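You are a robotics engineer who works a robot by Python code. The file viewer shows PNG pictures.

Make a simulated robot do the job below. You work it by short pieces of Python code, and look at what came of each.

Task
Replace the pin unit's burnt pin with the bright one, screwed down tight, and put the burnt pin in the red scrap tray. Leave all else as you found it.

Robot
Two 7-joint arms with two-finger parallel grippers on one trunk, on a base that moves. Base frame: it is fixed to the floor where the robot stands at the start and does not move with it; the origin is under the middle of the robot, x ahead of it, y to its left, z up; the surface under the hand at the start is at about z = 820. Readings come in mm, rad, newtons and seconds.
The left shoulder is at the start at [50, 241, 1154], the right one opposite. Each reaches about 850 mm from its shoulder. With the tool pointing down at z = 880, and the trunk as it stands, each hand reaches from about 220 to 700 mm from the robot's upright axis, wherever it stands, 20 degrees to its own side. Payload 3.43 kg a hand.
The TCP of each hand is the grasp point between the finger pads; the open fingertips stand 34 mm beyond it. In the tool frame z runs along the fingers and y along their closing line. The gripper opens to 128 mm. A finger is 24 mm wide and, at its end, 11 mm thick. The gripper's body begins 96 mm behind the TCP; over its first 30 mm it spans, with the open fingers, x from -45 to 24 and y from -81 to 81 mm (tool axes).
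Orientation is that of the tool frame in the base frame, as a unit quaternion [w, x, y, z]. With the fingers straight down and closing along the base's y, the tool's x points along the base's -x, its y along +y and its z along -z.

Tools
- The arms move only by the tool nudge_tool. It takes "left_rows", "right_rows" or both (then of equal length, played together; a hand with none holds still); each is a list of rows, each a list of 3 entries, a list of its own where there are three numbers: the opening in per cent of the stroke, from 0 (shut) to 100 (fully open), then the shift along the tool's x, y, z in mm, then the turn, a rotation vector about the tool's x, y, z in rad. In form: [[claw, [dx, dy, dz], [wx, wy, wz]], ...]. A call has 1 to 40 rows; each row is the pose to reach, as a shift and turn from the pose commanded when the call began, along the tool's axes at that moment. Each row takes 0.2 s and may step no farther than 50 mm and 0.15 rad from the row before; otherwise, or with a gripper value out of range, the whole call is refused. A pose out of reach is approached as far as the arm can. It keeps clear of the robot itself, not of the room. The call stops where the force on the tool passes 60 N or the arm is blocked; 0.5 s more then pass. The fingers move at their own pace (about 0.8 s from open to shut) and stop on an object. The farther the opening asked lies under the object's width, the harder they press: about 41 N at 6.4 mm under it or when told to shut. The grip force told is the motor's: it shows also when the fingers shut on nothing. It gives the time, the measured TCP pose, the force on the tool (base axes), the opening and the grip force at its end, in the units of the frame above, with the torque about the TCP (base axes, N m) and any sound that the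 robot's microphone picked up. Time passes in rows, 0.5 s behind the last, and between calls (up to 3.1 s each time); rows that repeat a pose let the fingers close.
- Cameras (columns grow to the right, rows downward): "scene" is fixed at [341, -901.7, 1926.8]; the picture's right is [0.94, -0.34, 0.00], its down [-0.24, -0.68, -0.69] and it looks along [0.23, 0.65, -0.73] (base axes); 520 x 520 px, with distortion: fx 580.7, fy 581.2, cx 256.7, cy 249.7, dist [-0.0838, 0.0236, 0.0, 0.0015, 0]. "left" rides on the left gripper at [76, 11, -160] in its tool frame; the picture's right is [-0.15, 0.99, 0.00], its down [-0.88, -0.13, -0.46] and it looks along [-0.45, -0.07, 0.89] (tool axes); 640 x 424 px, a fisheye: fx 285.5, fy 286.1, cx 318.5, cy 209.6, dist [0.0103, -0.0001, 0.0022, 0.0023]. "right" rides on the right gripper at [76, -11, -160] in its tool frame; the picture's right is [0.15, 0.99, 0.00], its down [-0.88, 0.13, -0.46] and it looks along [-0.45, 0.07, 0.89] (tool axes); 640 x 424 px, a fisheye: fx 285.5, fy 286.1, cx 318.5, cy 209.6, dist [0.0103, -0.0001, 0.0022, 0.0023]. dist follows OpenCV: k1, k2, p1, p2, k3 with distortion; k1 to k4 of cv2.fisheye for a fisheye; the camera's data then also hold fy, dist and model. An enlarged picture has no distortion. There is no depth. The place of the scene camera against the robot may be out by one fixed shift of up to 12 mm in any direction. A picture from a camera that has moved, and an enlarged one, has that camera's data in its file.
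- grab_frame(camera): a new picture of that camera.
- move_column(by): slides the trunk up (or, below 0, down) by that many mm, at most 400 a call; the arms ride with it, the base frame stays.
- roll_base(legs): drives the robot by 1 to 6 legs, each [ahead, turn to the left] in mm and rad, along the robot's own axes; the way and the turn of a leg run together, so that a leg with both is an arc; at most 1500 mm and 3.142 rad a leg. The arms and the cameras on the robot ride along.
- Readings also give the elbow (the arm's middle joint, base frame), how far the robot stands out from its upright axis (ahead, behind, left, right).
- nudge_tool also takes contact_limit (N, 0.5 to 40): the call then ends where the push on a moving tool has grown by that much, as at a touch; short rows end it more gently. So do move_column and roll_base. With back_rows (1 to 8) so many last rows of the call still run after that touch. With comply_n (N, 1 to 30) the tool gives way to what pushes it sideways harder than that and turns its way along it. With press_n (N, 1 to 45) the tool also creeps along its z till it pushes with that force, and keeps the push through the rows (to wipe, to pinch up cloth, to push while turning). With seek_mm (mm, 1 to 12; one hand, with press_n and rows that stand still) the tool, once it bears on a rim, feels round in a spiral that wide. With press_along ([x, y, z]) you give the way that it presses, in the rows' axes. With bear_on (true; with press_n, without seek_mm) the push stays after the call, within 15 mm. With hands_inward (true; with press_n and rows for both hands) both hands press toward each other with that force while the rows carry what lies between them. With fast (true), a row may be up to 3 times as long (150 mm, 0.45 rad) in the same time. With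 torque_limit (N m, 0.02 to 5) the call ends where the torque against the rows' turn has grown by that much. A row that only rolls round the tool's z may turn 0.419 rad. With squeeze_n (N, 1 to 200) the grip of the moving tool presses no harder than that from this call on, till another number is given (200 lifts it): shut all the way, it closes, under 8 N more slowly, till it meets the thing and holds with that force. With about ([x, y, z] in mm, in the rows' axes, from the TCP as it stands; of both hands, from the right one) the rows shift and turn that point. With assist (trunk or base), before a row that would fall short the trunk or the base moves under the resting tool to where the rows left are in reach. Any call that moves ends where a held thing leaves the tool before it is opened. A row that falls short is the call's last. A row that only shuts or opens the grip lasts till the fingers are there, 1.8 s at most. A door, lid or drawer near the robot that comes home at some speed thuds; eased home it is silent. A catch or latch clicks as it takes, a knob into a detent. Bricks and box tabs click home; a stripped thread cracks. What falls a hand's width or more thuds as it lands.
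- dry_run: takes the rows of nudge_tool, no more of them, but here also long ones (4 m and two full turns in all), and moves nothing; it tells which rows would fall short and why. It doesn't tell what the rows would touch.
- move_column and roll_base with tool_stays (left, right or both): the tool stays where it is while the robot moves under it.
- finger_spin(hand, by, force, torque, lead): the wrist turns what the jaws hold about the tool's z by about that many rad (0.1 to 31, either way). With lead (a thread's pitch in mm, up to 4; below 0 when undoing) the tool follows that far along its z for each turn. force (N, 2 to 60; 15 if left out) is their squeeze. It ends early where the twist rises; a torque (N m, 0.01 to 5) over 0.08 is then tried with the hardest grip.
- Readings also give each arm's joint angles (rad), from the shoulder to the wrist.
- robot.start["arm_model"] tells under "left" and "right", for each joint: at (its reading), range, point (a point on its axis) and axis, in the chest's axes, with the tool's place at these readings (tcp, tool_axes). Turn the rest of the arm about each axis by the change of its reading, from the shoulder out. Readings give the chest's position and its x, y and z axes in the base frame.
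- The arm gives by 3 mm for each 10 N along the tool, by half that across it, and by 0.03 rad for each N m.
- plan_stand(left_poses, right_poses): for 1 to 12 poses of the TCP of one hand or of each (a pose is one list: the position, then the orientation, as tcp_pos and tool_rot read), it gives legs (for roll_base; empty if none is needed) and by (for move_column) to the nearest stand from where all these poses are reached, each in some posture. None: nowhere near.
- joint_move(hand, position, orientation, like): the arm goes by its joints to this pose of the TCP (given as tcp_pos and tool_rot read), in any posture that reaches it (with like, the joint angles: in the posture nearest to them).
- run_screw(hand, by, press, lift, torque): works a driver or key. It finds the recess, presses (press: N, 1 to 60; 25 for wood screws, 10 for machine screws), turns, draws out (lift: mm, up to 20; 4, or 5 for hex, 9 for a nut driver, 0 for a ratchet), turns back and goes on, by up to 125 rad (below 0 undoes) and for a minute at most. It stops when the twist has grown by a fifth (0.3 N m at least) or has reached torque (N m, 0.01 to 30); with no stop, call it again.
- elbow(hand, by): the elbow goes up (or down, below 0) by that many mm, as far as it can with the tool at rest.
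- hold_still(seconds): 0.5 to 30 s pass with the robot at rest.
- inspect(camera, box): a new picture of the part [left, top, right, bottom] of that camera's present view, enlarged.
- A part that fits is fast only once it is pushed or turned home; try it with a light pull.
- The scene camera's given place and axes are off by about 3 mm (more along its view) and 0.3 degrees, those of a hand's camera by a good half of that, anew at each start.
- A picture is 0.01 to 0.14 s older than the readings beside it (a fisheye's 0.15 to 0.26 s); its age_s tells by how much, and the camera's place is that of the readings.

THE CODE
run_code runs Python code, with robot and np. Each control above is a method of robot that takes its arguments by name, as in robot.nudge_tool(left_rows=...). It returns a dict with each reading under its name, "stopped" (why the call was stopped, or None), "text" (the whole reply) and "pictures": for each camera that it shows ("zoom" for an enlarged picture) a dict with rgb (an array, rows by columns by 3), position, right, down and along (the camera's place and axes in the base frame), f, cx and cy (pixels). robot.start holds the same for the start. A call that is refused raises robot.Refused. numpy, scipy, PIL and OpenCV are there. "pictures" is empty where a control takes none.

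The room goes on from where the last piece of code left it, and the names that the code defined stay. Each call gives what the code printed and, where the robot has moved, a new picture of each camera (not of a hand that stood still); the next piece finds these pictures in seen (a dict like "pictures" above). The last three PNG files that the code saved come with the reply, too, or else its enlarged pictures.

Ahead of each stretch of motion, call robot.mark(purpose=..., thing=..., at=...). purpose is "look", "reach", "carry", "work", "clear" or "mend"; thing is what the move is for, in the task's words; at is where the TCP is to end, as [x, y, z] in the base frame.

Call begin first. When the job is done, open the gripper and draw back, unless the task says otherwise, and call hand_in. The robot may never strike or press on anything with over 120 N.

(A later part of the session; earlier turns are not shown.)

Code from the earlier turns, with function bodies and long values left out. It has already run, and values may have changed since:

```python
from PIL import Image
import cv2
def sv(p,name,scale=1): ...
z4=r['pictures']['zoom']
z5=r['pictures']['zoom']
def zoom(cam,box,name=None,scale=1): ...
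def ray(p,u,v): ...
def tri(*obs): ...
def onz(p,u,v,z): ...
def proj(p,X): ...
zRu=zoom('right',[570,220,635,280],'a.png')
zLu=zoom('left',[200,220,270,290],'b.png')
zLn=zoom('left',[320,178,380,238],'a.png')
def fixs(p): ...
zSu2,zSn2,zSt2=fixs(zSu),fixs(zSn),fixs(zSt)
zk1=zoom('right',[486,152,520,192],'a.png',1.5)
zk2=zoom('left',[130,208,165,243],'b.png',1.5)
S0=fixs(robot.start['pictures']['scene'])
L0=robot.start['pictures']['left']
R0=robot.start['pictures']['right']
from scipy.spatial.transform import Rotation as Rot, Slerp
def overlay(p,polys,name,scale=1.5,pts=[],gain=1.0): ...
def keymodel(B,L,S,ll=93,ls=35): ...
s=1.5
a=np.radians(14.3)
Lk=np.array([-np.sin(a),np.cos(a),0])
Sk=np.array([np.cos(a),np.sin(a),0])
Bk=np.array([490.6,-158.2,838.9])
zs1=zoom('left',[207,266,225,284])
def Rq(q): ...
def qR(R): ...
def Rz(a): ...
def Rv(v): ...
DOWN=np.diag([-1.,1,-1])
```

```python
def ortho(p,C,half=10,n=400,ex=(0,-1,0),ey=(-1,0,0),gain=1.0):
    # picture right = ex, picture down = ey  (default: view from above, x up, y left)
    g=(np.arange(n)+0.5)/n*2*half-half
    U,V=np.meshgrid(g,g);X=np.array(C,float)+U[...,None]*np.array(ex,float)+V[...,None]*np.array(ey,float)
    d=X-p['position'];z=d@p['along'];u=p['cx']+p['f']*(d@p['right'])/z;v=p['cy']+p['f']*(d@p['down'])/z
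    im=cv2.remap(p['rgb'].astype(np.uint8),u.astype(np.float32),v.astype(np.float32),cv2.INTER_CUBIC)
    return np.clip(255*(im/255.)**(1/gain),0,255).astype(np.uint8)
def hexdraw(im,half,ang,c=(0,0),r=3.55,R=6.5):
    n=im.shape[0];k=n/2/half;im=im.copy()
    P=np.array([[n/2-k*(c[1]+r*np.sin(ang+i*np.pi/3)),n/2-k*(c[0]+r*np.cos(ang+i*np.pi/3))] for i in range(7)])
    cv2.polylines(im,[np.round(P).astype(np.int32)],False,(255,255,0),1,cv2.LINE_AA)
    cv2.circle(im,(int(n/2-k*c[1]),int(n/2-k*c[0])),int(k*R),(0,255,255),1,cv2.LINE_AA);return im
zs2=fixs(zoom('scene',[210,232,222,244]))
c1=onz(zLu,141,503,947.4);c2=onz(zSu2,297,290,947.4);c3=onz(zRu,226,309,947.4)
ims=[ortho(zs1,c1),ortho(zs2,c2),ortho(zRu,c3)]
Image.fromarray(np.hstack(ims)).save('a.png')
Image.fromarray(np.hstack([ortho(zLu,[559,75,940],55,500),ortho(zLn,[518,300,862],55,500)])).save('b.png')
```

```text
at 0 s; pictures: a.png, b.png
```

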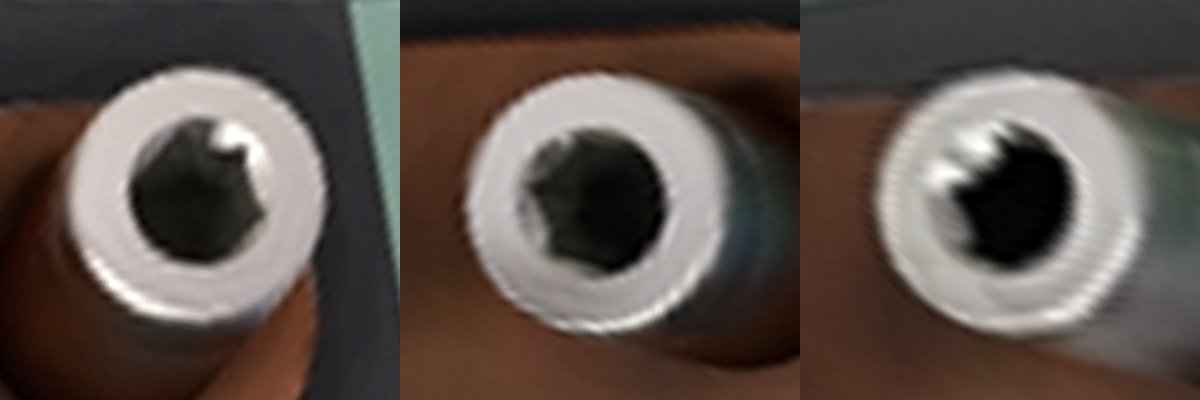

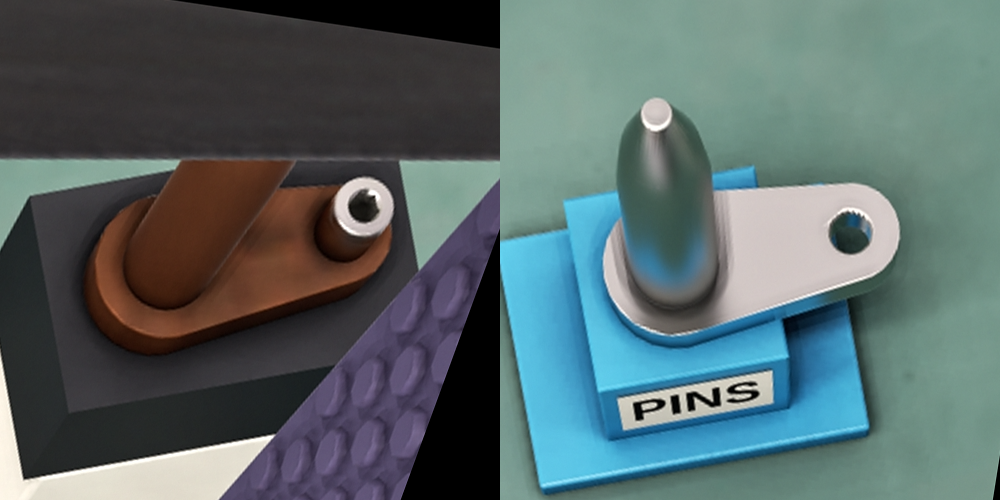

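```python
from scipy.ndimage import gaussian_filter1d
st={'r':robot.start}
def upd(r):
    st['r']={**st['r'],**{k:v for k,v in r.items()}};return r
def pose(h):
    r=st['r'];return np.array(r[h+'_tcp_pos'],float),Rq(r[h+'_tool_rot'])
def torow(p0,R0,p,R,g):
    return [float(g),[float(x) for x in R0.T@(np.array(p)-p0)],[float(x) for x in Rot.from_matrix(R0.T@R).as_rotvec()]]
def dense(p0,R0,g0,wps,vs=40,ws=0.13,blend=0.0):
    P=[p0];Q=[R0];G=[g0];T=[0]
    for p,R,g in wps:
        p=np.array(p,float);d=max(np.linalg.norm(p-P[-1])/vs,Rot.from_matrix(Q[-1].T@R).magnitude()/ws,0.3)
        P.append(p);Q.append(R);G.append(g);T.append(T[-1]+d)
    t=np.linspace(0,T[-1],600);P=np.array(P)
    X=np.stack([np.interp(t,T,P[:,i]) for i in range(3)],1);Gs=np.interp(t,T,G)
    q=Slerp(T,Rot.from_matrix(np.array(Q)))(t).as_quat()
    for i in range(1,len(q)):
        if q[i]@q[i-1]<0:q[i]*=-1
    if blend>0 and len(wps)>1:
        s=blend/T[-1]*600;k=min(int(4*s)+1,598)
        def sm(A):
            B=np.vstack([2*A[0]-A[k:0:-1],A,2*A[-1]-A[-2:-k-2:-1]]);return gaussian_filter1d(B,s,axis=0,truncate=k/s)[k:-k]
        X=sm(X);q=sm(q)
    return t,X,q/np.linalg.norm(q,axis=1)[:,None],Gs
def mkrows(h,wps,n=None,vs=40,ws=0.13,blend=0.8,g0=None,start=None):
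    p0,R0=start if start else pose(h)
    if g0 is None:g0=wps[0][2]
    t,X,q,G=dense(p0,R0,g0,wps,vs,ws,blend);T=t[-1]
    if n is None:n=int(np.ceil(T+2.5))
    e=min(2.5,max(n-T,0.01),n/2.) ; v=T/(n-e)
    def s(x): return v*x*x/(2*e) if x<e else (T-v*(n-x)**2/(2*e) if x>n-e else v*(x-e/2))
    rows=[]
    for i in range(1,n+1):
        f=np.clip(s(i)/T,0,1)*599;j=min(int(f),598);w=f-j
        qq=q[j]*(1-w)+q[j+1]*w
        rows.append(torow(p0,R0,X[j]*(1-w)+X[j+1]*w,Rot.from_quat(qq).as_matrix(),G[j]*(1-w)+G[j+1]*w))
    return rows
def show(r,hs=('left','right')):
    upd(r);print('t',r['time_s'],'stopped',r['stopped'])
    for h in hs:
        print(h,*[f"{k}={np.round(r[h+'_'+k],3).tolist()}" for k in ['tcp_pos','tool_rot','wrist_force','wrist_torque','grip_width','gripper_force','joint angles','elbow']])
    known=('time_s','left_','right_','trunk','robot x','stands','chest')
    ex=[l for l in r['text'].split('\n') if not l.startswith(known)]
    if ex:print(' | '.join(ex))
def downaz(az): # fingers down, tool x (camera side) toward azimuth az in degrees
    return Rz(np.radians(az-180))@DOWN
c30,s30=np.cos(np.pi/6),0.5
def keyR(L,S):
    N=np.cross(S,L);z=S*s30-N*c30;x=-L;return np.stack([x,np.cross(z,x),z],1)
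def azv(a): return np.array([np.cos(np.radians(a)),np.sin(np.radians(a)),0])
ZV=np.array([0,0,1.])
SCREW=np.array([563.6,54.1,947.4]);PIN=np.array([556.4,92.4,995.8])
Rpick=keyR(Lk,Sk);Ppick=Bk+Lk*58-Rpick[:,2]*28
def usepose(az,dz=0):
    R=keyR(azv(az),-ZV);tip=np.array([58,-33*c30,28+33*s30]);return SCREW+ZV*dz-R@tip,R
for bx in [100]:
    o=np.array([bx,0,0]);p0,R0=pose('right')
    Pu,Ru=usepose(-44,10)
    mid=Rot.from_matrix(Rpick.T@Ru).as_rotvec();print(mid)
    seq=[(Ppick-Rpick[:,2]*60,Rpick),(Ppick,Rpick),(Ppick+[0,0,80],Rpick)]
    Rm=Rv(Rpick[:,2]*np.pi/2)@Rpick
    seq+=[((Ppick+Pu)/2+[0,0,70],Rm),(Pu,Ru),usepose(-44,-4),usepose(-14,-4),usepose(16,-4),usepose(-44,-4),usepose(-104,-4),usepose(-134,-4)]
    r=robot.dry_run(right_rows=[torow(p0,R0,p-o,R,10) for p,R in seq]);print(r['text'])
    p0,R0=pose('left')
    seq=[(PIN+[0,0,40],DOWN),(PIN+[0,0,-10],DOWN),(PIN+[0,0,40],DOWN),([800,296,930],Rv([0,-0.5,0])@DOWN),([805,296,885],Rv([0,-0.5,0])@DOWN),([514,317,1000],DOWN),([514,317,905],DOWN)]
    r=robot.dry_run(left_rows=[torow(p0,R0,np.array(p)-o,R,10) for p,R in seq]);print(r['text'])
```

```text
[-0.54185449 -0.69856482  2.60707938]
right hand would fall short: row 1, 2, 4, 6, 7, 8, 9, 10, 11 (row 1: joint 4 at its end (1 is at the shoulder); short by 84.0 mm and 0.419 rad; no clear posture reaches the last pose from here; it does with the tool turned by [0.175, 0.192, 0.0] rad about the base axes; with assist the robot looks for a place from which the rows are in reach)
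left hand would fall short: row 1, 2, 3, 4, 5, 6 (row 1: joint 1, 2 at its end (1 is at the shoulder); short by 50.0 mm and 0.0 rad; another posture of the arm reaches the last pose; with assist the robot looks for a place from which the rows are in reach)
at 0 s; pictures: scene
```

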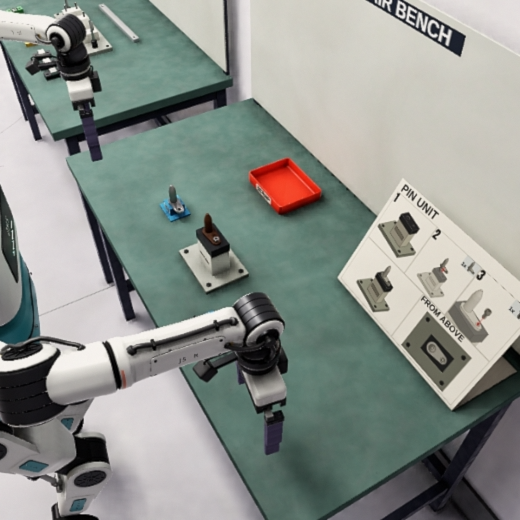

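```python
from scipy.optimize import least_squares
AM=robot.start['arm_model']
def fk(h,q,full=False):
    m=AM[h];R=np.eye(3);t=np.zeros(3);pts=[]
    for i in range(7):
        a=np.array(m['axis'][i]);a=a/np.linalg.norm(a);c=np.array(m['point'][i]);pts.append(R@c+t)
        Ri=cv2.Rodrigues(a*(q[i]-m['at'][i]))[0];t=t+R@(c-Ri@c);R=R@Ri
    p=R@np.array(m['tcp'])+t;Rt=R@np.array(m['tool_axes']).T
    return (p,Rt,pts) if full else (p,Rt)
def ik(h,p,R,q0,w=0.3):
    rg=np.array(AM[h]['range']);lo,hi=rg[:,0],rg[:,1]
    def f(q):
        P,Rt=fk(h,q);m=np.minimum(q-lo,hi-q)
        return np.r_[(P-p),300*cv2.Rodrigues(Rt.T@R)[0].ravel(),w*np.maximum(0,0.7-m)**2*10,0.05*(q-q0)]
    s=least_squares(f,np.clip(q0,lo+1e-3,hi-1e-3),bounds=(lo,hi),max_nfev=60)
    q=s.x;return q,np.linalg.norm(f(q)[:6]),np.minimum(q-lo,hi-q).min()
rng=np.random.default_rng(0)
def allik(h,p,R,n=14):
    rg=np.array(AM[h]['range']);out={}
    for i in range(n):
        q,e,m=ik(h,p,R,rng.uniform(rg[:,0],rg[:,1]))
        if e<2:
            k=(int(q[1]>np.pi/2),int(q[5]>0))
            if k not in out or m>out[k][1]:out[k]=(q,m)
    return out
def chest(bx,dz): return np.array([bx,0,1154.1+dz])
import time;t0=time.time()
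tests={'R pick':('right',Ppick,Rpick),'R use-44':('right',*usepose(-44)),'R use-14':('right',*usepose(-14)),'R use-104':('right',*usepose(-104)),
'R screw':('right',SCREW+[0,0,28],downaz(190)),'L pin':('left',PIN+[0,0,30],downaz(190)),'L new':('left',np.array([514,317,905.]),downaz(190)),
'L tray':('left',np.array([805,296,885.]),Rv([0,-0.5,0])@DOWN)}
for bx,dz in [(60,50),(100,70)]:
  print('stand',bx,dz)
  for k,(h,p,R) in tests.items():
    o=allik(h,p-chest(bx,dz),R)
    for kk,(q,m) in sorted(o.items()): print('  ',k,kk,q.round(2),round(m,2),'elbow',fk(h,q,True)[2][3].round())
    if not o:print('  ',k,'none')
print(time.time()-t0)
```

```text
stand 60 50
   R pick (0, 0) [ 0.21  0.37 -0.68  2.27  0.17 -1.72 -1.  ] 0.25 elbow [ 126. -340. -284.]
   R pick (0, 1) [ 1.79  0.47 -2.36  2.27 -2.51  1.03 -2.78] 0.21 elbow [ 329. -368.   49.]
   R use-44 (0, 0) [ 0.68  0.52 -0.82  2.01  0.67 -0.98  1.84] 0.5 elbow [ 234. -383. -206.]
   R use-44 (0, 1) [ 0.78  0.59 -0.94  2.01 -2.47  0.91 -1.2 ] 0.39 elbow [ 245. -400. -182.]
   R use-14 (0, 0) [ 1.15  0.59 -1.24  1.53  1.83 -0.73  0.85] 0.98 elbow [ 297. -399. -104.]
   R use-14 (0, 1) [ 1.42  0.62 -1.64  1.53 -0.94  0.52 -2.46] 0.54 elbow [ 310. -406.  -41.]
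   R use-104 (0, 0) [ 1.87 -0.14 -2.09  1.94  0.91 -1.7  -2.29] 0.26 elbow [ 344. -181.   81.]
   R use-104 (0, 1) [ 1.87 -0.14 -2.09  1.94 -2.24  1.7   0.85] 0.26 elbow [ 344. -181.   81.]
   R screw (0, 0) [ 1.74 -0.06 -1.82  1.1   1.84 -1.42  0.94] 0.34 elbow [ 355. -204.   47.]
   L pin (0, 0) [ 1.86  0.4  -1.8   1.5   1.85 -1.48  1.23] 0.53 elbow [332. 343.  80.]
   L pin (0, 1) [ 2.01  0.35 -2.03  1.5  -1.12  1.33 -1.97] 0.54 elbow [323. 330. 120.]
   L new (0, 0) [ 1.76  1.01 -2.02  1.78  1.61 -1.27  0.91] 0.55 elbow [228. 495.  25.]
   L new (0, 1) [ 1.44  1.05 -1.6   1.78 -1.66  1.44 -2.24] 0.57 elbow [219. 501. -23.]
   L new (1, 0) [-0.99  2.36  0.52  1.78  1.92 -0.93  0.83] 0.17 elbow [249. 452. 111.]
   L tray (0, 0) [ 1.27  0.36 -1.16  0.59  1.06 -1.01  0.22] 0.56 elbow [335. 334. -82.]
   L tray (0, 1) [ 1.53 -0.16  2.09  0.59  1.39  0.79  2.63] 0.24 elbow [358. 208. -24.]
stand 100 70
   R pick (0, 0) [ 0.42  0.65 -1.08  2.34  0.25 -1.6  -0.57] 0.17 elbow [ 165. -414. -231.]
   R pick (0, 1) [ 1.64  0.49 -2.32  2.34 -2.64  1.18 -2.73] 0.17 elbow [ 331. -374.    6.]
   R use-44 (0, 0) [ 0.34  0.32 -0.55  2.13  0.54 -1.15  1.58] 0.38 elbow [ 166. -327. -275.]
   R use-44 (0, 1) [ 0.5   0.51 -0.76  2.13 -2.58  1.03 -1.32] 0.28 elbow [ 196. -379. -237.]
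   R use-14 (0, 0) [ 0.63  0.35 -0.57  1.7   1.29 -1.17  0.91] 0.76 elbow [ 236. -339. -229.]
   R use-14 (0, 1) [ 0.95  0.62 -1.08  1.7  -1.54  0.77 -2.17] 0.82 elbow [ 269. -407. -145.]
   R use-104 (0, 0) [ 0.18 -0.21 -1.03  2.01 -0.96 -1.74  2.41] 0.19 elbow [ 114. -159. -292.]
   R use-104 (0, 1) [ 0.18 -0.21 -1.03  2.01  2.18  1.74 -0.73] 0.19 elbow [ 115. -159. -292.]
   R screw (0, 0) [ 1.6   0.02 -1.66  1.31  1.63 -1.5   1.11] 0.42 elbow [ 360. -227.    9.]
   R screw (0, 1) [ 1.61  0.02 -1.67  1.31 -1.5   1.49 -2.03] 0.42 elbow [ 360. -227.   12.]
   L pin (0, 0) [ 1.82  0.46 -1.78  1.69  1.79 -1.46  1.37] 0.55 elbow [328. 363.  68.]
   L pin (0, 1) [ 1.84  0.46 -1.8   1.69 -1.34  1.44 -1.78] 0.57 elbow [327. 362.  72.]
   L new (0, 0) [ 1.24  1.14 -1.44  1.93  1.38 -1.46  0.96] 0.55 elbow [190. 515. -45.]
   L new (0, 1) [ 1.68  1.11 -1.98  1.93 -1.64  1.26 -2.15] 0.59 elbow [203. 511.   9.]
   L new (1, 0) [-0.95  2.31  0.44  1.93  1.8  -0.86  0.95] 0.2 elbow [237. 464. 110.]
   L tray (0, 0) [ 1.37  0.57 -1.66  0.95  1.3  -0.86  0.52] 0.91 elbow [317. 390. -56.]
   L tray (0, 1) [ 1.51  0.54 -1.97  0.95 -1.63  0.74 -2.6 ] 0.41 elbow [325. 384. -25.]
17.94819736480713
at 0 s; pictures: none, as the robot has not moved
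```

```python
zfa=zoom('right',[395,170,535,310]);zfb=zoom('right',[100,140,240,280])
p0,R0=pose('right')
def grid(im,half,step=10):
    n=im.shape[0];im=im.copy()
    for v in np.arange(-half,half+1,step):
        k=int(round((v+half)/(2*half)*n))
        cv2.line(im,(k,0),(k,n),(255,255,0),1);cv2.line(im,(0,k),(n,k),(255,255,0),1)
    return im
ia=grid(ortho(zfa,p0+R0@[12,74,-6],50,600,R0[:,1],R0[:,2],1.8),50)
ib=grid(ortho(zfb,p0+R0@[12,-74,-6],50,600,R0[:,1],R0[:,2],1.8),50)
Image.fromarray(np.hstack([ib,ia])).save('a.png')
print(R0.T@(zfa['position']-p0))
p0,R0=pose('left');print(R0.T@(L0['position']-p0))
```

```text
[  75.9  -10.6 -160.6]
[  73.21485389   12.2        -157.35388515]
at 0 s; pictures: a.png
```

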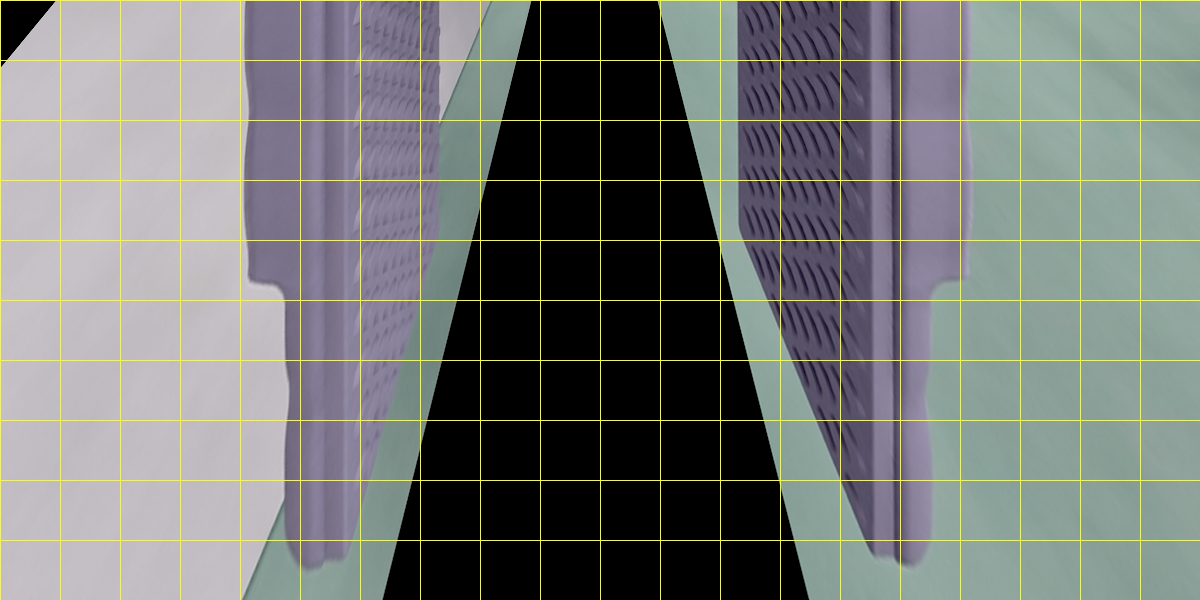

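```python
C=chest(70,60)
Rpre=keyR(Lk,Sk); Rpre=Rv(Lk*np.radians(12))@Rpre; print(Rpre[:,2])
Ppre=Ppick+np.array([20,0,85])
qs=np.array(robot.start['right_joint angles'])
for q0 in [[0.21,0.37,-0.68,2.27,0.17,-1.72,-1.0],[1.0,0.9,-1.5,2.2,0.9,-1.4,-0.7]]:
    q,e,m=ik('right',Ppre-C,Rpre,np.array(q0));print(q.round(2),e,m,fk('right',q,True)[2][3].round())
    for s in np.linspace(0,1,6):
        p,R,pts=fk('right',qs+(q-qs)*s,True);print('   ',(p+C).round(),R[:,2].round(2),(pts[3]+C).round())
    for nm,(P,R) in [('pick',(Ppick,Rpick)),('use',usepose(-44)),('use',usepose(-14)),('screw',(SCREW+[0,0,28],downaz(190)))]:
        q,e,m=ik('right',P-C,R,q);print(nm,q.round(2),round(e,1),round(m,2),(fk('right',q,True)[2][3]+C).round())
```

```text
[ 0.29944233  0.07632689 -0.95105652]
[ 1.27  0.67 -1.4   2.18  1.07 -1.58 -0.36] 0.04535682286950115 0.33310731991534936 [ 294. -419.  -73.]
    [ 566. -445. 1106.] [-0. -0. -1.] [ 268. -465. 1371.]
    [ 461. -555. 1057.] [-0.04 -0.01 -1.  ] [ 174. -525. 1329.]
    [ 411. -527.  954.] [-0.1   0.1  -0.99] [ 137. -551. 1236.]
    [ 434. -400.  886.] [-0.1   0.17 -0.98] [ 175. -539. 1145.]
    [ 475. -241.  894.] [ 0.02  0.13 -0.99] [ 267. -493. 1106.]
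    [ 483. -105.  948.] [ 0.3   0.08 -0.95] [ 364. -419. 1141.]
pick [ 0.98  0.73 -1.55  2.28  0.49 -1.43 -0.24] 0.0 0.23 [ 323. -434. 1079.]
use [ 0.6   0.49 -0.77  2.04  0.63 -1.    1.8 ] 0.0 0.47 [ 289. -376.  991.]
use [ 0.86  0.48 -0.84  1.57  1.52 -0.98  0.9 ] 0.0 0.88 [ 342. -371. 1040.]
screw [ 1.65 -0.03 -1.71  1.16  1.7  -1.48  0.99] 0.0 0.38 [ 428. -213. 1237.]
[ 1.51  0.68 -1.66  2.18  1.16 -1.4  -0.28] 0.0034042355815035417 0.333087709877407 [ 303. -421.  -17.]
    [ 566. -445. 1106.] [-0. -0. -1.] [ 268. -465. 1371.]
    [ 464. -559. 1059.] [-0.01 -0.   -1.  ] [ 169. -525. 1331.]
    [ 423. -521.  953.] [-0.03  0.14 -0.99] [ 134. -551. 1237.]
    [ 455. -378.  891.] [-0.03  0.23 -0.97] [ 183. -539. 1152.]
    [ 487. -214.  907.] [ 0.06  0.19 -0.98] [ 283. -493. 1133.]
    [ 483. -105.  948.] [ 0.3   0.08 -0.95] [ 373. -421. 1197.]
pick [ 1.2   0.72 -1.77  2.28  0.53 -1.35 -0.1 ] 0.0 0.23 [ 347. -431. 1120.]
use [ 0.75  0.6  -0.96  2.04  0.63 -0.9   1.97] 0.0 0.47 [ 308. -404. 1028.]
use [ 0.98  0.56 -1.04  1.57  1.65 -0.84  0.9 ] 0.0 0.94 [ 352. -390. 1071.]
screw [ 1.64 -0.02 -1.69  1.16  1.68 -1.49  1.  ] 0.0 0.38 [ 429. -214. 1233.]
at 0 s; pictures: none, as the robot has not moved
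```

```python
Ppre=Ppick+np.array([22,3,110])
robot.mark(purpose='reach',thing='hex key',at=Ppre.round().tolist())
show(robot.move_column(by=60),())
r=robot.roll_base(legs=[[70,0]]);show(r);print(r['robot x, y, heading'],r['chest position'],r['chest axes'],r['stands out'])
C=np.array(r['chest position']);CA=np.array(r['chest axes']).T
q,e,m=ik('right',CA.T@(Ppre-C),CA.T@Rpre,np.array([1.5,0.75,-1.66,2.18,1.16,-1.4,-0.28]));print(q.round(2),e,m)
r=robot.joint_move(hand='right',position=Ppre.tolist(),orientation=qR(Rpre),like=q.tolist());show(r,('right',));print(r['chest position'])
```

```text
t 1.3 stopped None
t 2.6 stopped None
left tcp_pos=[414.9, 274.6, 1217.7] tool_rot=[-0.001, 0.0, 1.0, 0.0] wrist_force=[-0.3, 0.2, -0.4] wrist_torque=[0.02, -0.03, 0.0] grip_width=127.9 gripper_force=0.1 joint angles=[-0.199, 2.316, 0.675, 1.925, -0.757, 1.618, -2.429] elbow=[181.6, 460.6, 1423.5]
right tcp_pos=[568.2, -445.8, 1106.7] tool_rot=[-0.001, 0.0, 1.0, 0.0] wrist_force=[0.2, -0.5, -0.2] wrist_torque=[-0.02, 0.04, 0.0] grip_width=127.9 gripper_force=0.1 joint angles=[-0.675, 2.302, 0.496, 1.314, 2.189, -1.438, 0.12] elbow=[264.1, -463.6, 1368.2]
[69.3, 2.4, 0.003] [70.3, -0.5, 1213.3] [[1.0, 0.0, -0.0008], [0.0, 1.0, 0.0], [0.0008, 0.0, 1.0]] [542.0, 280.0, 535.0, 535.0]
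[ 1.54  0.67 -1.59  2.18  1.23 -1.46 -0.29] 0.003055011561846114 0.3352330044452563
t 7.1 stopped None
right tcp_pos=[484.2, -103.4, 972.4] tool_rot=[-0.123, 0.779, -0.607, 0.096] wrist_force=[0.1, 0.2, 0.1] wrist_torque=[0.0, -0.01, -0.03] grip_width=127.9 gripper_force=0.0 joint angles=[1.489, 0.672, -1.555, 2.178, 1.199, -1.484, -0.3] elbow=[374.2, -420.2, 1196.9]
[70.7, -0.6, 1217.7]
at 7 s; pictures: scene, right, left
```

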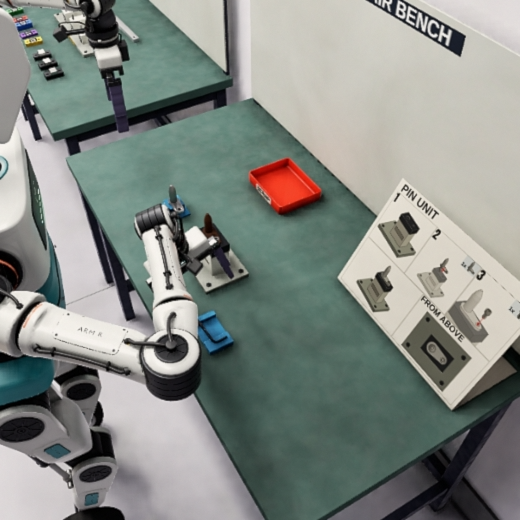

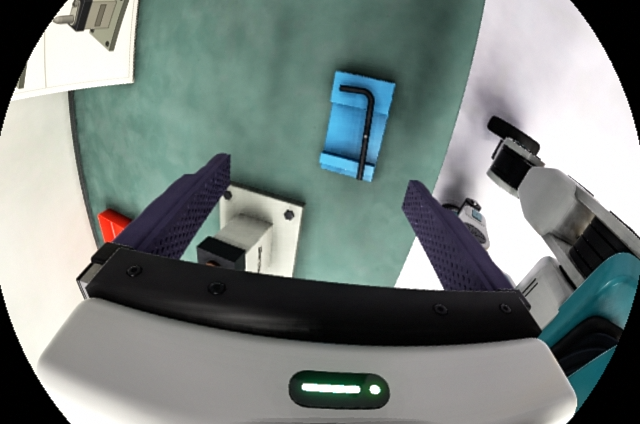

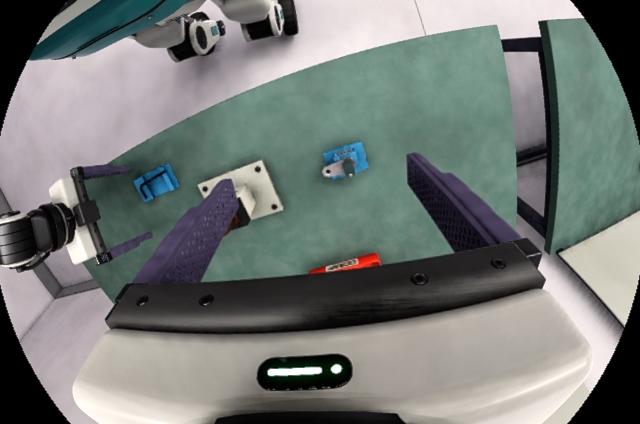

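```python
def camrel(h,p):
    p0,R0=pose(h);return (R0.T@(p['position']-p0)).round(1),(R0.T@p['right']).round(4),(R0.T@p['along']).round(4)
for h in ['left','right']: print(h,camrel(h,seen[h]),seen[h]['position'],pose(h)[0])
r=robot.grab_frame(camera='left');print(r['text']);upd(r)
zk3=zoom('right',[305,65,425,185]);overlay(zk3,keymodel(Bk,Lk,Sk,91.5,33),'a.png',gain=1.5)
zk4=zoom('left',[130,158,185,210]);overlay(zk4,keymodel(Bk,Lk,Sk,91.5,33),'b.png',gain=1.5)
zk5=fixs(zoom('scene',[190,305,240,355]));overlay(zk5,keymodel(Bk,Lk,Sk,91.5,33),'c.png',gain=1.5)
```

```text
left (array([  75.5,   11.7, -159.1]), array([-0.1445,  0.9895, -0.0015]), array([-0.4538, -0.0649,  0.8887])) [ 339.3  286.5 1377.1] [ 414.5  274.8 1217.8]
right (array([  74.5,  -11.6, -160.7]), array([ 0.1463,  0.9893, -0.    ]), array([-0.4515,  0.0669,  0.8897])) [ 465.  -185.  1128.9] [ 484.2 -103.4  972.4]
taken
at 7 s; pictures: a.png, b.png, c.png
```

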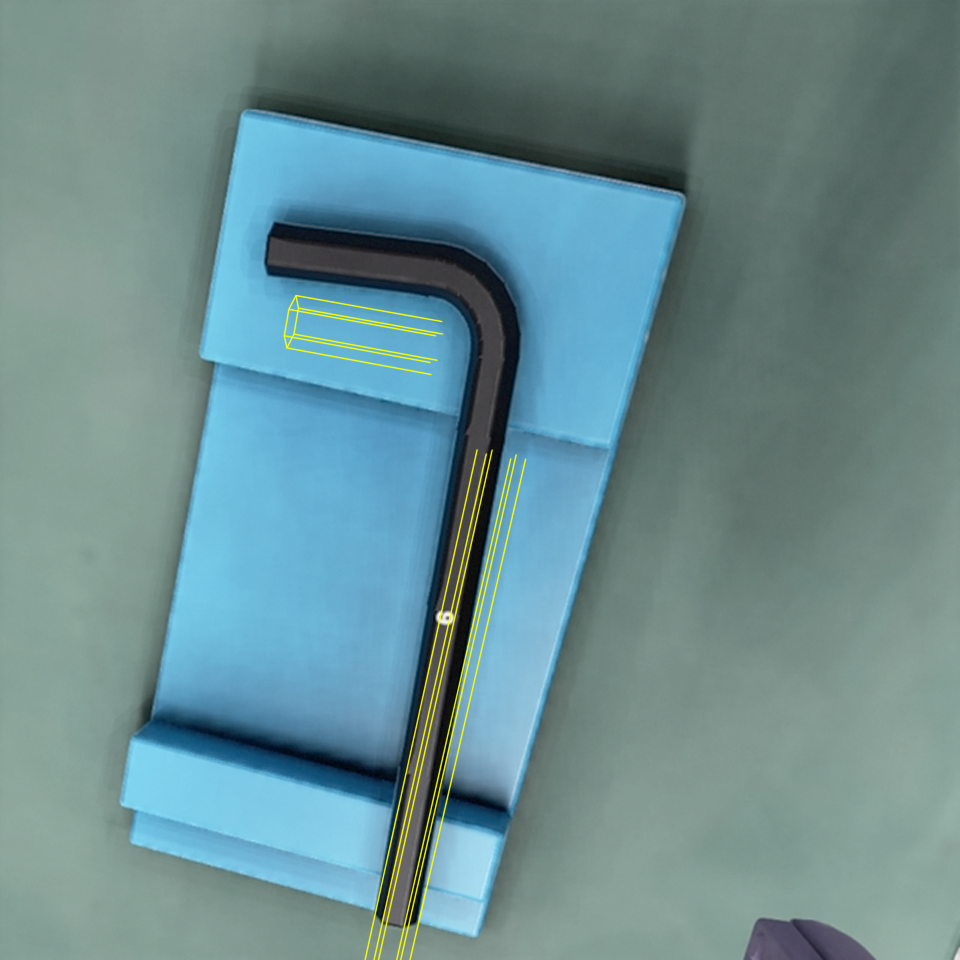

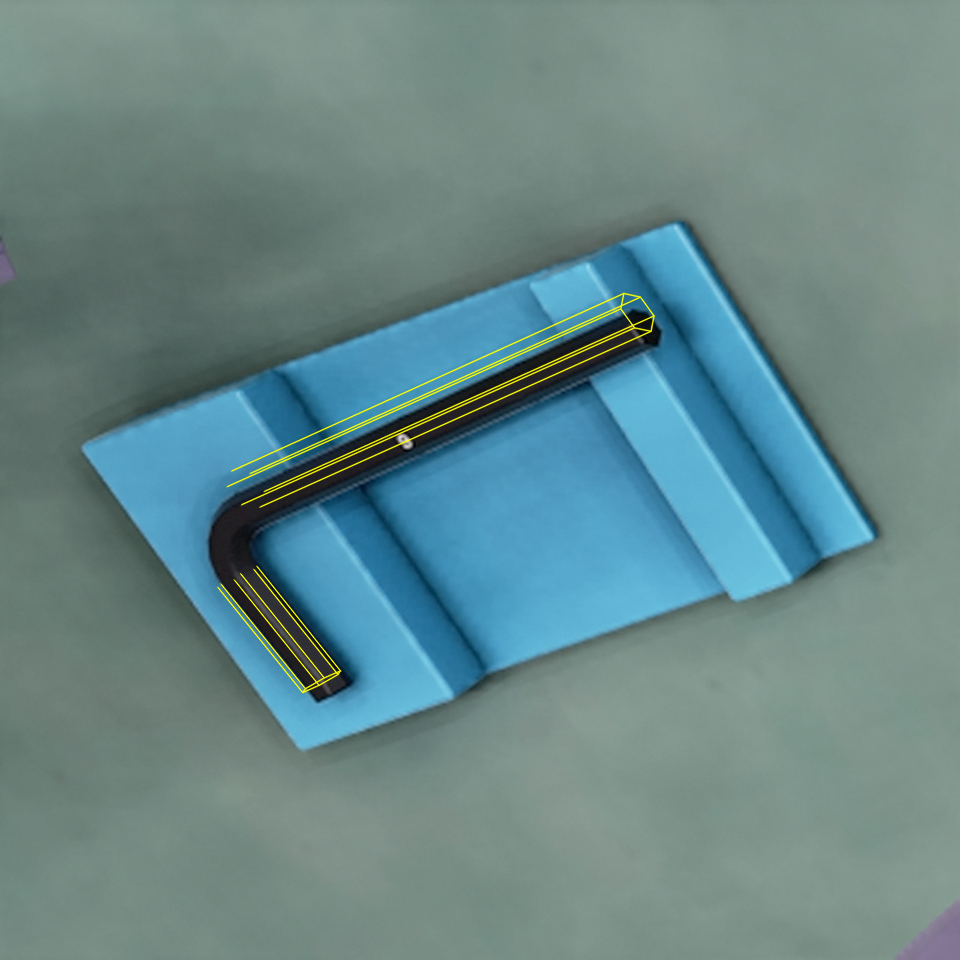

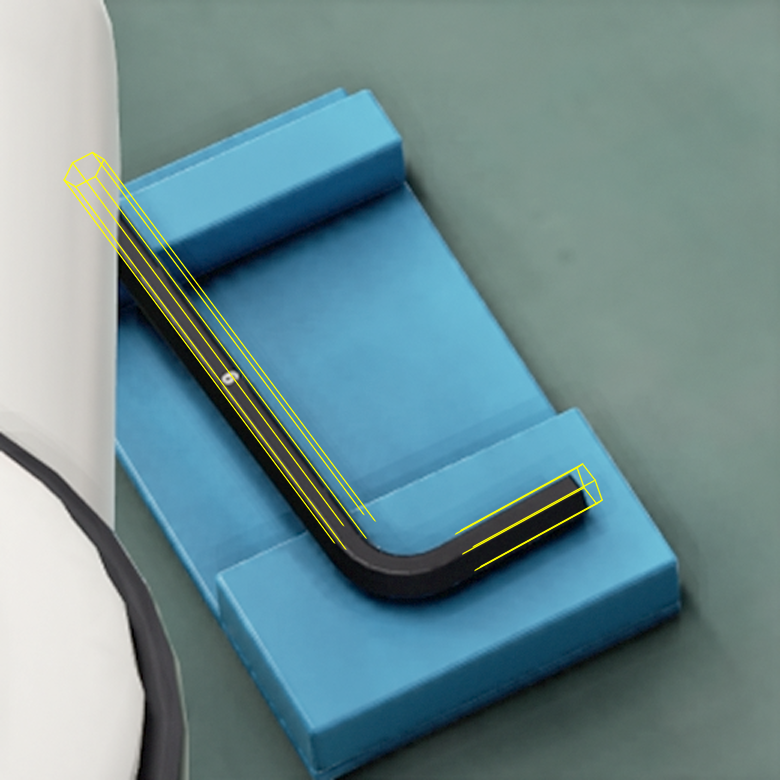

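```python
s=1.5
def px(u,v,s=1.5): return ((u+0.5)/s-0.5,(v+0.5)/s-0.5)
OB={'A':[(z4,32,461),(z5,241,465),(zk3,*px(243,110)),(zk4,*px(303,750)),(zk5,*px(678,563))],
'B':[(z4,100,226),(z5,121,313),(zk3,*px(686,196)),(zk4,*px(82,446)),(zk5,*px(311,731))],
'C':[(z4,235,224),(z5,208,284),(zk3,*px(610,447)),(zk4,*px(242,391)),(zk5,*px(217,574))],
'D':[(z4,158,457),(z5,323,441),(zk3,*px(200,357)),(zk4,*px(452,699)),(zk5,*px(576,408))],
'six':[(z4,345,293),(z5,296,314),(zk3,*px(445,618)),(zk4,*px(405,441)),(zk5,*px(230,378))]}
for k,o in OB.items():
    print(k,'all',tri(*o),'R0R1',tri(o[0],o[2]),'R1L1',tri(o[2],o[3]))
for z in [825,830,835]:
    print(z)
    for i in range(5):
        P=[onz(*OB[k][i],z) for k in 'ABCD'];print('  ',i,P[0],P[2],np.linalg.norm(P[0]-P[1]).round(1),np.linalg.norm(P[2]-P[3]).round(1),np.linalg.norm(P[1]-P[2]).round(1))
for p in [z4,z5,zk3,zk4]: print({k:v for k,v in p.items() if k!='rgb'})
```

```text
A all (array([ 535.3, -165.9,  834.2]), [2.9, 1.6, 8.0, 2.5, 4.0]) R0R1 (array([ 534.3, -171.7,  845.7]), [3.9, 3.9]) R1L1 (array([ 541.7, -171.2,  824.5]), [2.0, 2.0])
B all (array([ 476.4, -177.2,  834. ]), [3.4, 1.5, 8.9, 3.1, 4.6]) R0R1 (array([ 476.3, -184.4,  847.1]), [3.9, 3.9]) R1L1 (array([ 481.4, -184.9,  820.9]), [0.2, 0.2])
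C all (array([ 470.9, -145.9,  833.7]), [3.4, 1.3, 8.0, 2.9, 4.2]) R0R1 (array([ 470.8, -154. ,  847.2]), [3.4, 3.4]) R1L1 (array([ 475.2, -151.8,  822.9]), [0.2, 0.2])
D all (array([ 529.3, -134.9,  834.7]), [2.6, 0.9, 6.6, 2.3, 3.8]) R0R1 (array([ 528. , -141.3,  845.5]), [3.2, 3.2]) R1L1 (array([ 534.4, -138.8,  826.9]), [1.2, 1.2])
six all (array([ 481.3, -117.4,  840.8]), [3.0, 0.7, 6.6, 2.7, 3.8]) R0R1 (array([ 480.7, -125.7,  853.2]), [2.7, 2.7]) R1L1 (array([ 485. , -121.6,  832.3]), [0.2, 0.2])
825
   0 [ 536.5 -156.   825. ] [ 470.4 -135.   825. ] 62.0 61.3 32.8
   1 [ 538.7 -173.   825. ] [ 474.1 -152.   825. ] 59.8 60.5 32.1
   2 [ 543.7 -170.9  825. ] [ 474.9 -152.1  825. ] 63.8 62.7 33.3
   3 [ 539.4 -170.6  825. ] [ 474.8 -150.1  825. ] 60.3 59.9 31.8
   4 [ 533.2 -158.6  825. ] [ 468.5 -137.5  825. ] 60.2 59.9 31.4
830
   0 [ 535.  -159.9  830. ] [ 469.7 -139.2  830. ] 61.1 60.5 32.3
   1 [ 535.9 -168.3  830. ] [ 472.  -147.5  830. ] 59.3 59.8 31.9
   2 [ 542.4 -171.2  830. ] [ 474.7 -152.6  830. ] 62.7 61.7 32.8
   3 [ 537.6 -166.5  830. ] [ 473.6 -146.2  830. ] 59.7 59.3 31.4
   4 [ 532.3 -161.9  830. ] [ 467.9 -140.9  830. ] 60.0 59.5 31.2
835
   0 [ 533.5 -163.8  835. ] [ 469.1 -143.4  835. ] 60.3 59.7 31.9
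   1 [ 533.2 -163.6  835. ] [ 469.9 -143.1  835. ] 58.6 59.3 31.5
   2 [ 541.1 -171.4  835. ] [ 474.6 -153.2  835. ] 61.7 60.6 32.2
   3 [ 535.8 -162.3  835. ] [ 472.4 -142.2  835. ] 59.2 58.7 31.2
   4 [ 531.3 -165.2  835. ] [ 467.2 -144.3  835. ] 59.6 59.3 31.2
{'position': array([ 420.4, -455.6, 1206.7]), 'right': array([-0.1453,  0.9894,  0.001 ]), 'down': array([0.882 , 0.1291, 0.4532]), 'along': array([ 0.4483,  0.0667, -0.8914]), 'f': 1574.2, 'cx': -1034.0, 'cy': 582.8, 'age_s': 0.195}
{'position': array([ 269. ,  286.5, 1317.5]), 'right': array([ 1.469e-01,  9.892e-01, -4.000e-04]), 'down': array([ 0.8805, -0.1306,  0.4556]), 'along': array([ 0.4506, -0.0673, -0.8902]), 'f': 1815.6, 'cx': 1515.1, 'cy': 240.4, 'age_s': 0.219}
{'position': array([ 465. , -185. , 1128.9]), 'right': array([-0.8768, -0.3719, -0.3049]), 'down': array([-0.4715,  0.789 ,  0.394 ]), 'along': array([ 0.094 ,  0.4891, -0.8671]), 'f': 1292.9, 'cx': 76.1, 'cy': 751.3, 'age_s': 0.222}
{'position': array([ 339.3,  286.5, 1377.1]), 'right': array([0.1445, 0.9895, 0.0012]), 'down': array([ 0.8802, -0.1291,  0.4567]), 'along': array([ 0.452 , -0.0649, -0.8896]), 'f': 2303.1, 'cx': 1799.4, 'cy': 563.7, 'age_s': 0.212}
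at 7 s; pictures: none, as the robot has not moved
```

```python
r=robot.inspect(camera='right',box=[305,65,425,185]);print(r['text'],r.get('time_s'))
zk3b=r['pictures']['zoom'];print(np.abs(zk3b['rgb'].astype(float)-zk3['rgb']).mean(),zk3b['position'])
r=robot.hold_still(seconds=0.5);show(r)
zk3b=zoom('right',[305,65,425,185]);overlay(zk3b,keymodel(Bk,Lk,Sk,91.5,33),'a.png',gain=1.5)
print({k:v for k,v in zk3b.items() if k!='rgb'});print(camrel('right',zk3b))
```

```text
4.53 times; it has an f, cx and cy of its own None
7.633543294270833 [ 465.  -185.  1128.9]
t 7.6 stopped None
left tcp_pos=[414.5, 274.7, 1218.1] tool_rot=[-0.001, 0.0, 1.0, 0.0] wrist_force=[-0.3, -0.3, 0.0] wrist_torque=[0.01, 0.0, 0.0] grip_width=127.9 gripper_force=0.1 joint angles=[-0.201, 2.313, 0.672, 1.932, -0.761, 1.611, -2.426] elbow=[178.2, 461.1, 1425.5]
right tcp_pos=[484.2, -103.5, 972.4] tool_rot=[-0.123, 0.779, -0.607, 0.097] wrist_force=[-1.1, 0.3, -0.6] wrist_torque=[0.04, -0.02, 0.05] grip_width=127.9 gripper_force=0.0 joint angles=[1.489, 0.672, -1.555, 2.178, 1.199, -1.484, -0.3] elbow=[373.8, -417.9, 1197.3]
{'position': array([ 465., -185., 1129.]), 'right': array([-0.8764, -0.3727, -0.305 ]), 'down': array([-0.4722,  0.789 ,  0.393 ]), 'along': array([ 0.0942,  0.4884, -0.8675]), 'f': 1292.9, 'cx': 76.1, 'cy': 751.3, 'age_s': 0.201}
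(array([  74.6,  -11.8, -160.7]), array([ 1.469e-01,  9.892e-01, -9.000e-04]), array([-0.4522,  0.0679,  0.8893]))
at 8 s; pictures: scene, a.png
```

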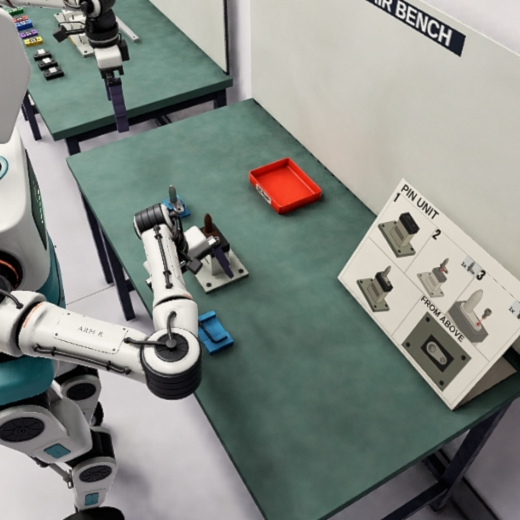

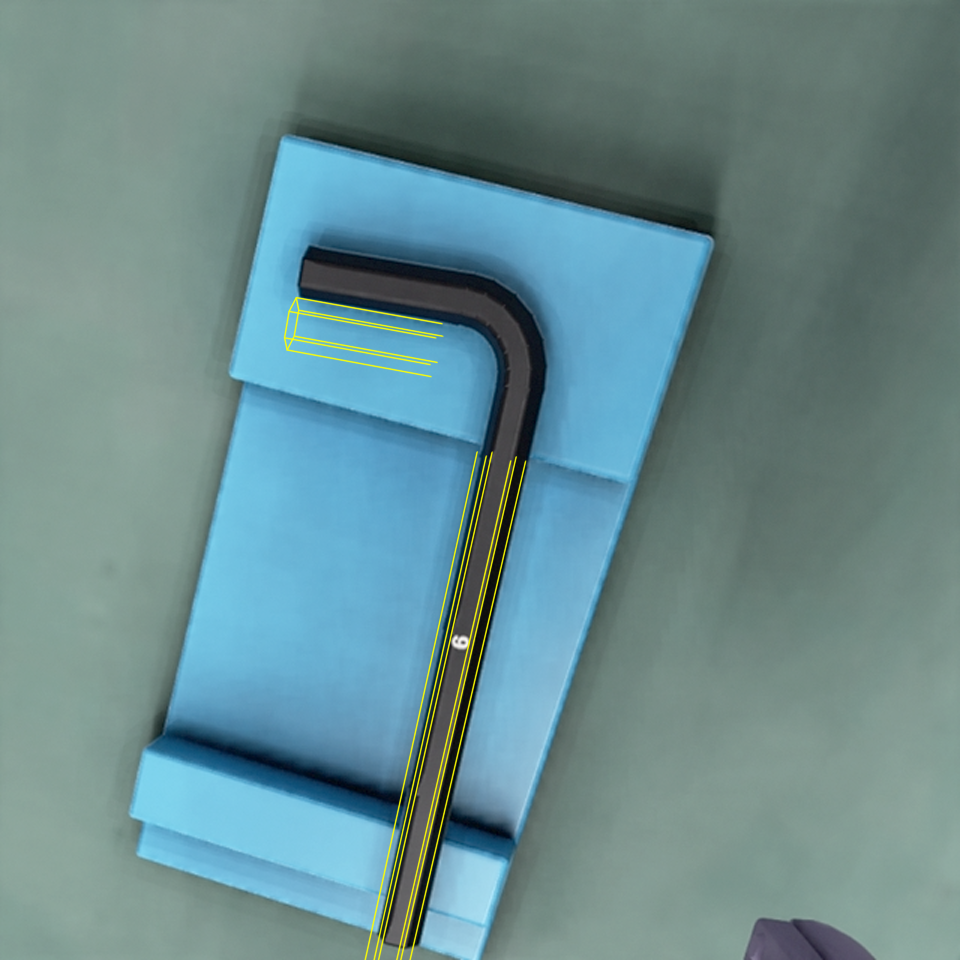

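```python
new={'A':(285,135),'B':(714,238),'C':(630,484),'D':(229,376),'six':(460,642)}
for k in OB: OB[k][2]=(zk3b,*px(*new[k]))
for k,o in OB.items():
    print(k,'all',tri(*o),'R0R1',tri(o[0],o[2]),'R1L1',tri(o[2],o[3]))
for z in [830,835,840]:
    print(z)
    for i in range(5):
        P=[onz(*OB[k][i],z) for k in 'ABCD'];print('  ',i,P[0],P[2],np.linalg.norm(P[0]-P[1]).round(1),np.linalg.norm(P[2]-P[3]).round(1),np.linalg.norm(P[1]-P[2]).round(1))
for h in ['left','right']:
    q=np.array(st['r'][h+'_joint angles']);p,R=fk(h,q);CA=np.array(st['r']['chest axes']).T
    P,RR=pose(h);print(h,(CA@p+st['r']['chest position']).round(1),P,Rot.from_matrix(CA@R@RR.T).as_rotvec().round(4))
print(st['r']['chest position'],st['r']['chest axes'],st['r']['robot x, y, heading'])
```

```text
A all (array([ 534. , -165.7,  834. ]), [2.2, 0.8, 5.3, 3.2, 2.7]) R0R1 (array([ 531.3, -171.5,  844.8]), [0.8, 0.8]) R1L1 (array([ 538. , -170.4,  825.2]), [1.3, 1.3])
B all (array([ 475.2, -176.3,  834.2]), [1.9, 1.4, 5.7, 3.5, 3.1]) R0R1 (array([ 473.9, -182. ,  844.2]), [1.0, 1.0]) R1L1 (array([ 477.8, -181.4,  825.7]), [2.3, 2.3])
C all (array([ 469.9, -145.1,  834. ]), [2.1, 1.0, 5.0, 3.3, 2.8]) R0R1 (array([ 468.8, -151.1,  844.1]), [0.9, 0.9]) R1L1 (array([ 472.1, -148.8,  827.3]), [2.2, 2.2])
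D all (array([ 528.3, -134.7,  834.7]), [2.0, 0.7, 4.7, 2.9, 2.8]) R0R1 (array([ 525.9, -140.9,  844.7]), [0.8, 0.8]) R1L1 (array([ 531.7, -138.1,  827.6]), [1.2, 1.2])
six all (array([ 480.5, -116.9,  841.1]), [2.2, 0.7, 4.6, 3.0, 2.8]) R0R1 (array([ 479.3, -123.7,  851.2]), [1.0, 1.0]) R1L1 (array([ 482.9, -119.8,  834.9]), [1.7, 1.7])
830
   0 [ 535.  -159.9  830. ] [ 469.7 -139.2  830. ] 61.1 60.5 32.3
   1 [ 535.9 -168.3  830. ] [ 472.  -147.5  830. ] 59.3 59.8 31.9
   2 [ 535.6 -170.8  830. ] [ 469.9 -149.6  830. ] 61.2 61.0 32.9
   3 [ 537.6 -166.5  830. ] [ 473.6 -146.2  830. ] 59.7 59.3 31.4
   4 [ 532.3 -161.9  830. ] [ 467.9 -140.9  830. ] 60.0 59.5 31.2
835
   0 [ 533.5 -163.8  835. ] [ 469.1 -143.4  835. ] 60.3 59.7 31.9
   1 [ 533.2 -163.6  835. ] [ 469.9 -143.1  835. ] 58.6 59.3 31.5
   2 [ 534.4 -171.1  835. ] [ 469.9 -150.2  835. ] 60.2 59.9 32.3
   3 [ 535.8 -162.3  835. ] [ 472.4 -142.2  835. ] 59.2 58.7 31.2
   4 [ 531.3 -165.2  835. ] [ 467.2 -144.3  835. ] 59.6 59.3 31.2
840
   0 [ 532.  -167.8  840. ] [ 468.4 -147.6  840. ] 59.5 58.9 31.5
   1 [ 530.5 -159.   840. ] [ 467.8 -138.6  840. ] 58.1 58.6 31.2
   2 [ 533.3 -171.3  840. ] [ 469.8 -150.8  840. ] 59.2 58.9 31.7
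   3 [ 534.  -158.2  840. ] [ 471.1 -138.3  840. ] 58.7 58.3 30.9
   4 [ 530.4 -168.5  840. ] [ 466.6 -147.7  840. ] 59.4 59.0 31.0
left [ 414.8  275.  1219.4] [ 414.5  274.7 1218.1] [-0.0005 -0.0019  0.0019]
right [ 485.  -103.5  973.5] [ 484.2 -103.5  972.4] [ 0.0009  0.0015 -0.0004]
[70.7, -0.7, 1217.7] [[1.0, 0.0, 0.0], [0.0, 1.0, 0.0], [0.0, 0.0, 1.0]] [69.7, 2.4, 0.003]
at 8 s; pictures: none, as the robot has not moved
```

```python
FO={}
FO['ra']=zoom('right',[190,135,260,205]);FO['rb']=zoom('right',[385,160,455,230])
FO['la']=zoom('left',[190,160,260,230]);FO['lb']=zoom('left',[385,135,455,205])
def gam(p,g=1.8): return np.clip(255*(p['rgb']/255.)**(1/g),0,255).astype(np.uint8)
Image.fromarray(np.hstack([gam(FO['ra']),gam(FO['rb'])])).save('a.png')
Image.fromarray(np.hstack([gam(FO['la']),gam(FO['lb'])])).save('b.png')
zk3b_pose=pose('right')
```

```text
at 8 s; pictures: a.png, b.png
```

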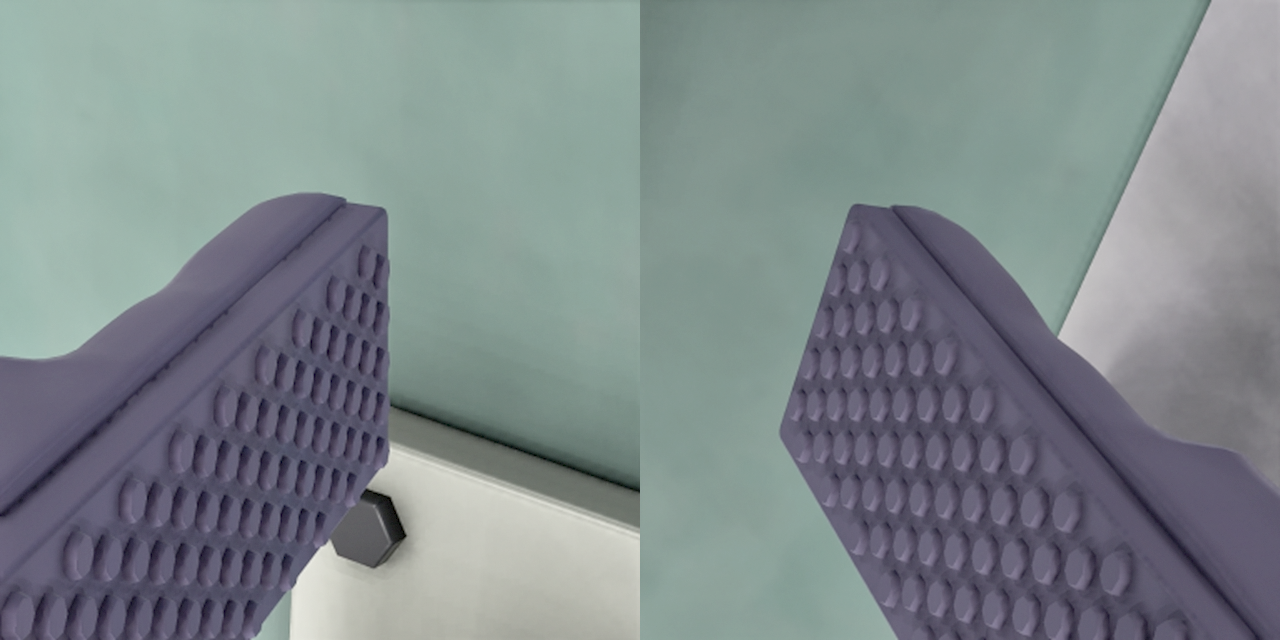

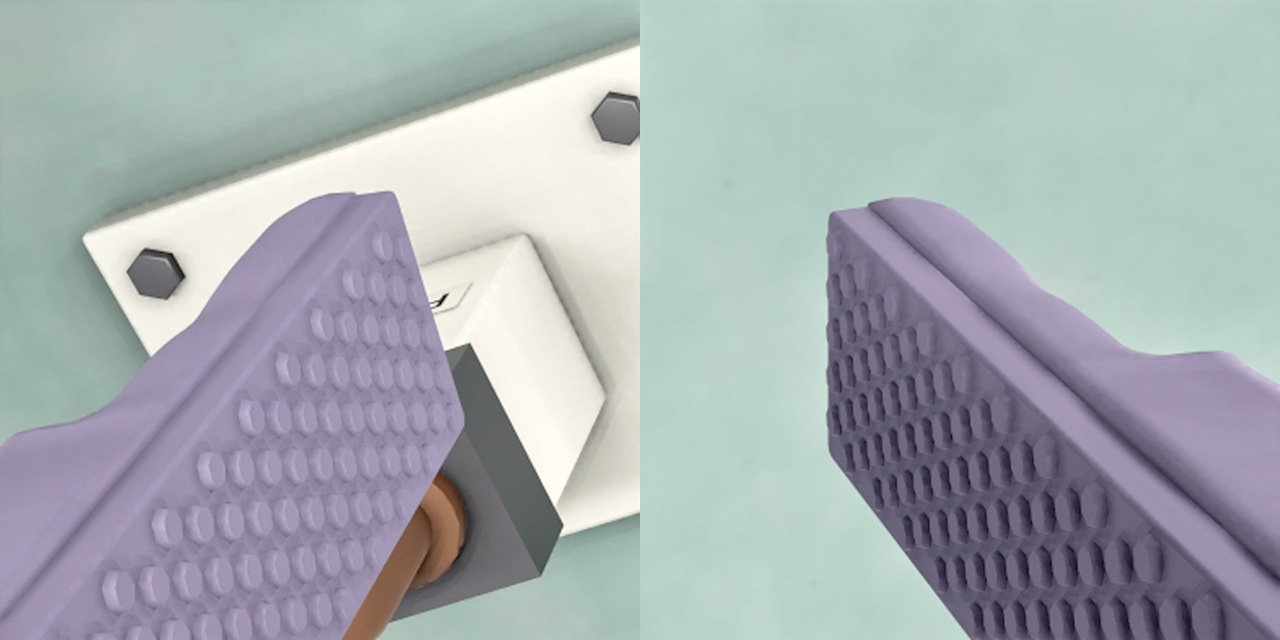

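```python
MR={'right':None,'left':None}
for h,sg in [('right',1),('left',-1)]:
    rt=np.array([0.1463*sg,0.9892,0]);al=np.array([-0.4510,0.0667*sg,0.8900]);rt/=np.linalg.norm(rt);al-=rt*(al@rt);al/=np.linalg.norm(al)
    MR[h]=(np.array([76,-11*sg,-160.]),np.stack([rt,np.cross(al,rt),al],1))
def intool(p,h,M=None):
    t,R=(M or MR)[h];q=dict(p);q['position']=t;q['right'],q['down'],q['along']=R.T;return q
FP={'right':[('ra',387,207),('ra',388,463),('rb',212,204),('rb',139,433)],'left':[('la',394,191),('la',465,421),('lb',190,213),('lb',189,455)]}
for h in FP:
    print(h,[onz(intool(FO[k],h),u,v,34).tolist() for k,u,v in FP[h]])
```

```text
right [[12.7, -65.7, 34.0], [-11.9, -65.6, 34.0], [12.4, 67.7, 34.0], [-11.4, 67.7, 34.0]]
left [[12.8, -64.0, 34.0], [-10.5, -64.0, 34.0], [12.6, 66.4, 34.0], [-11.1, 66.3, 34.0]]
at 8 s; pictures: none, as the robot has not moved
```

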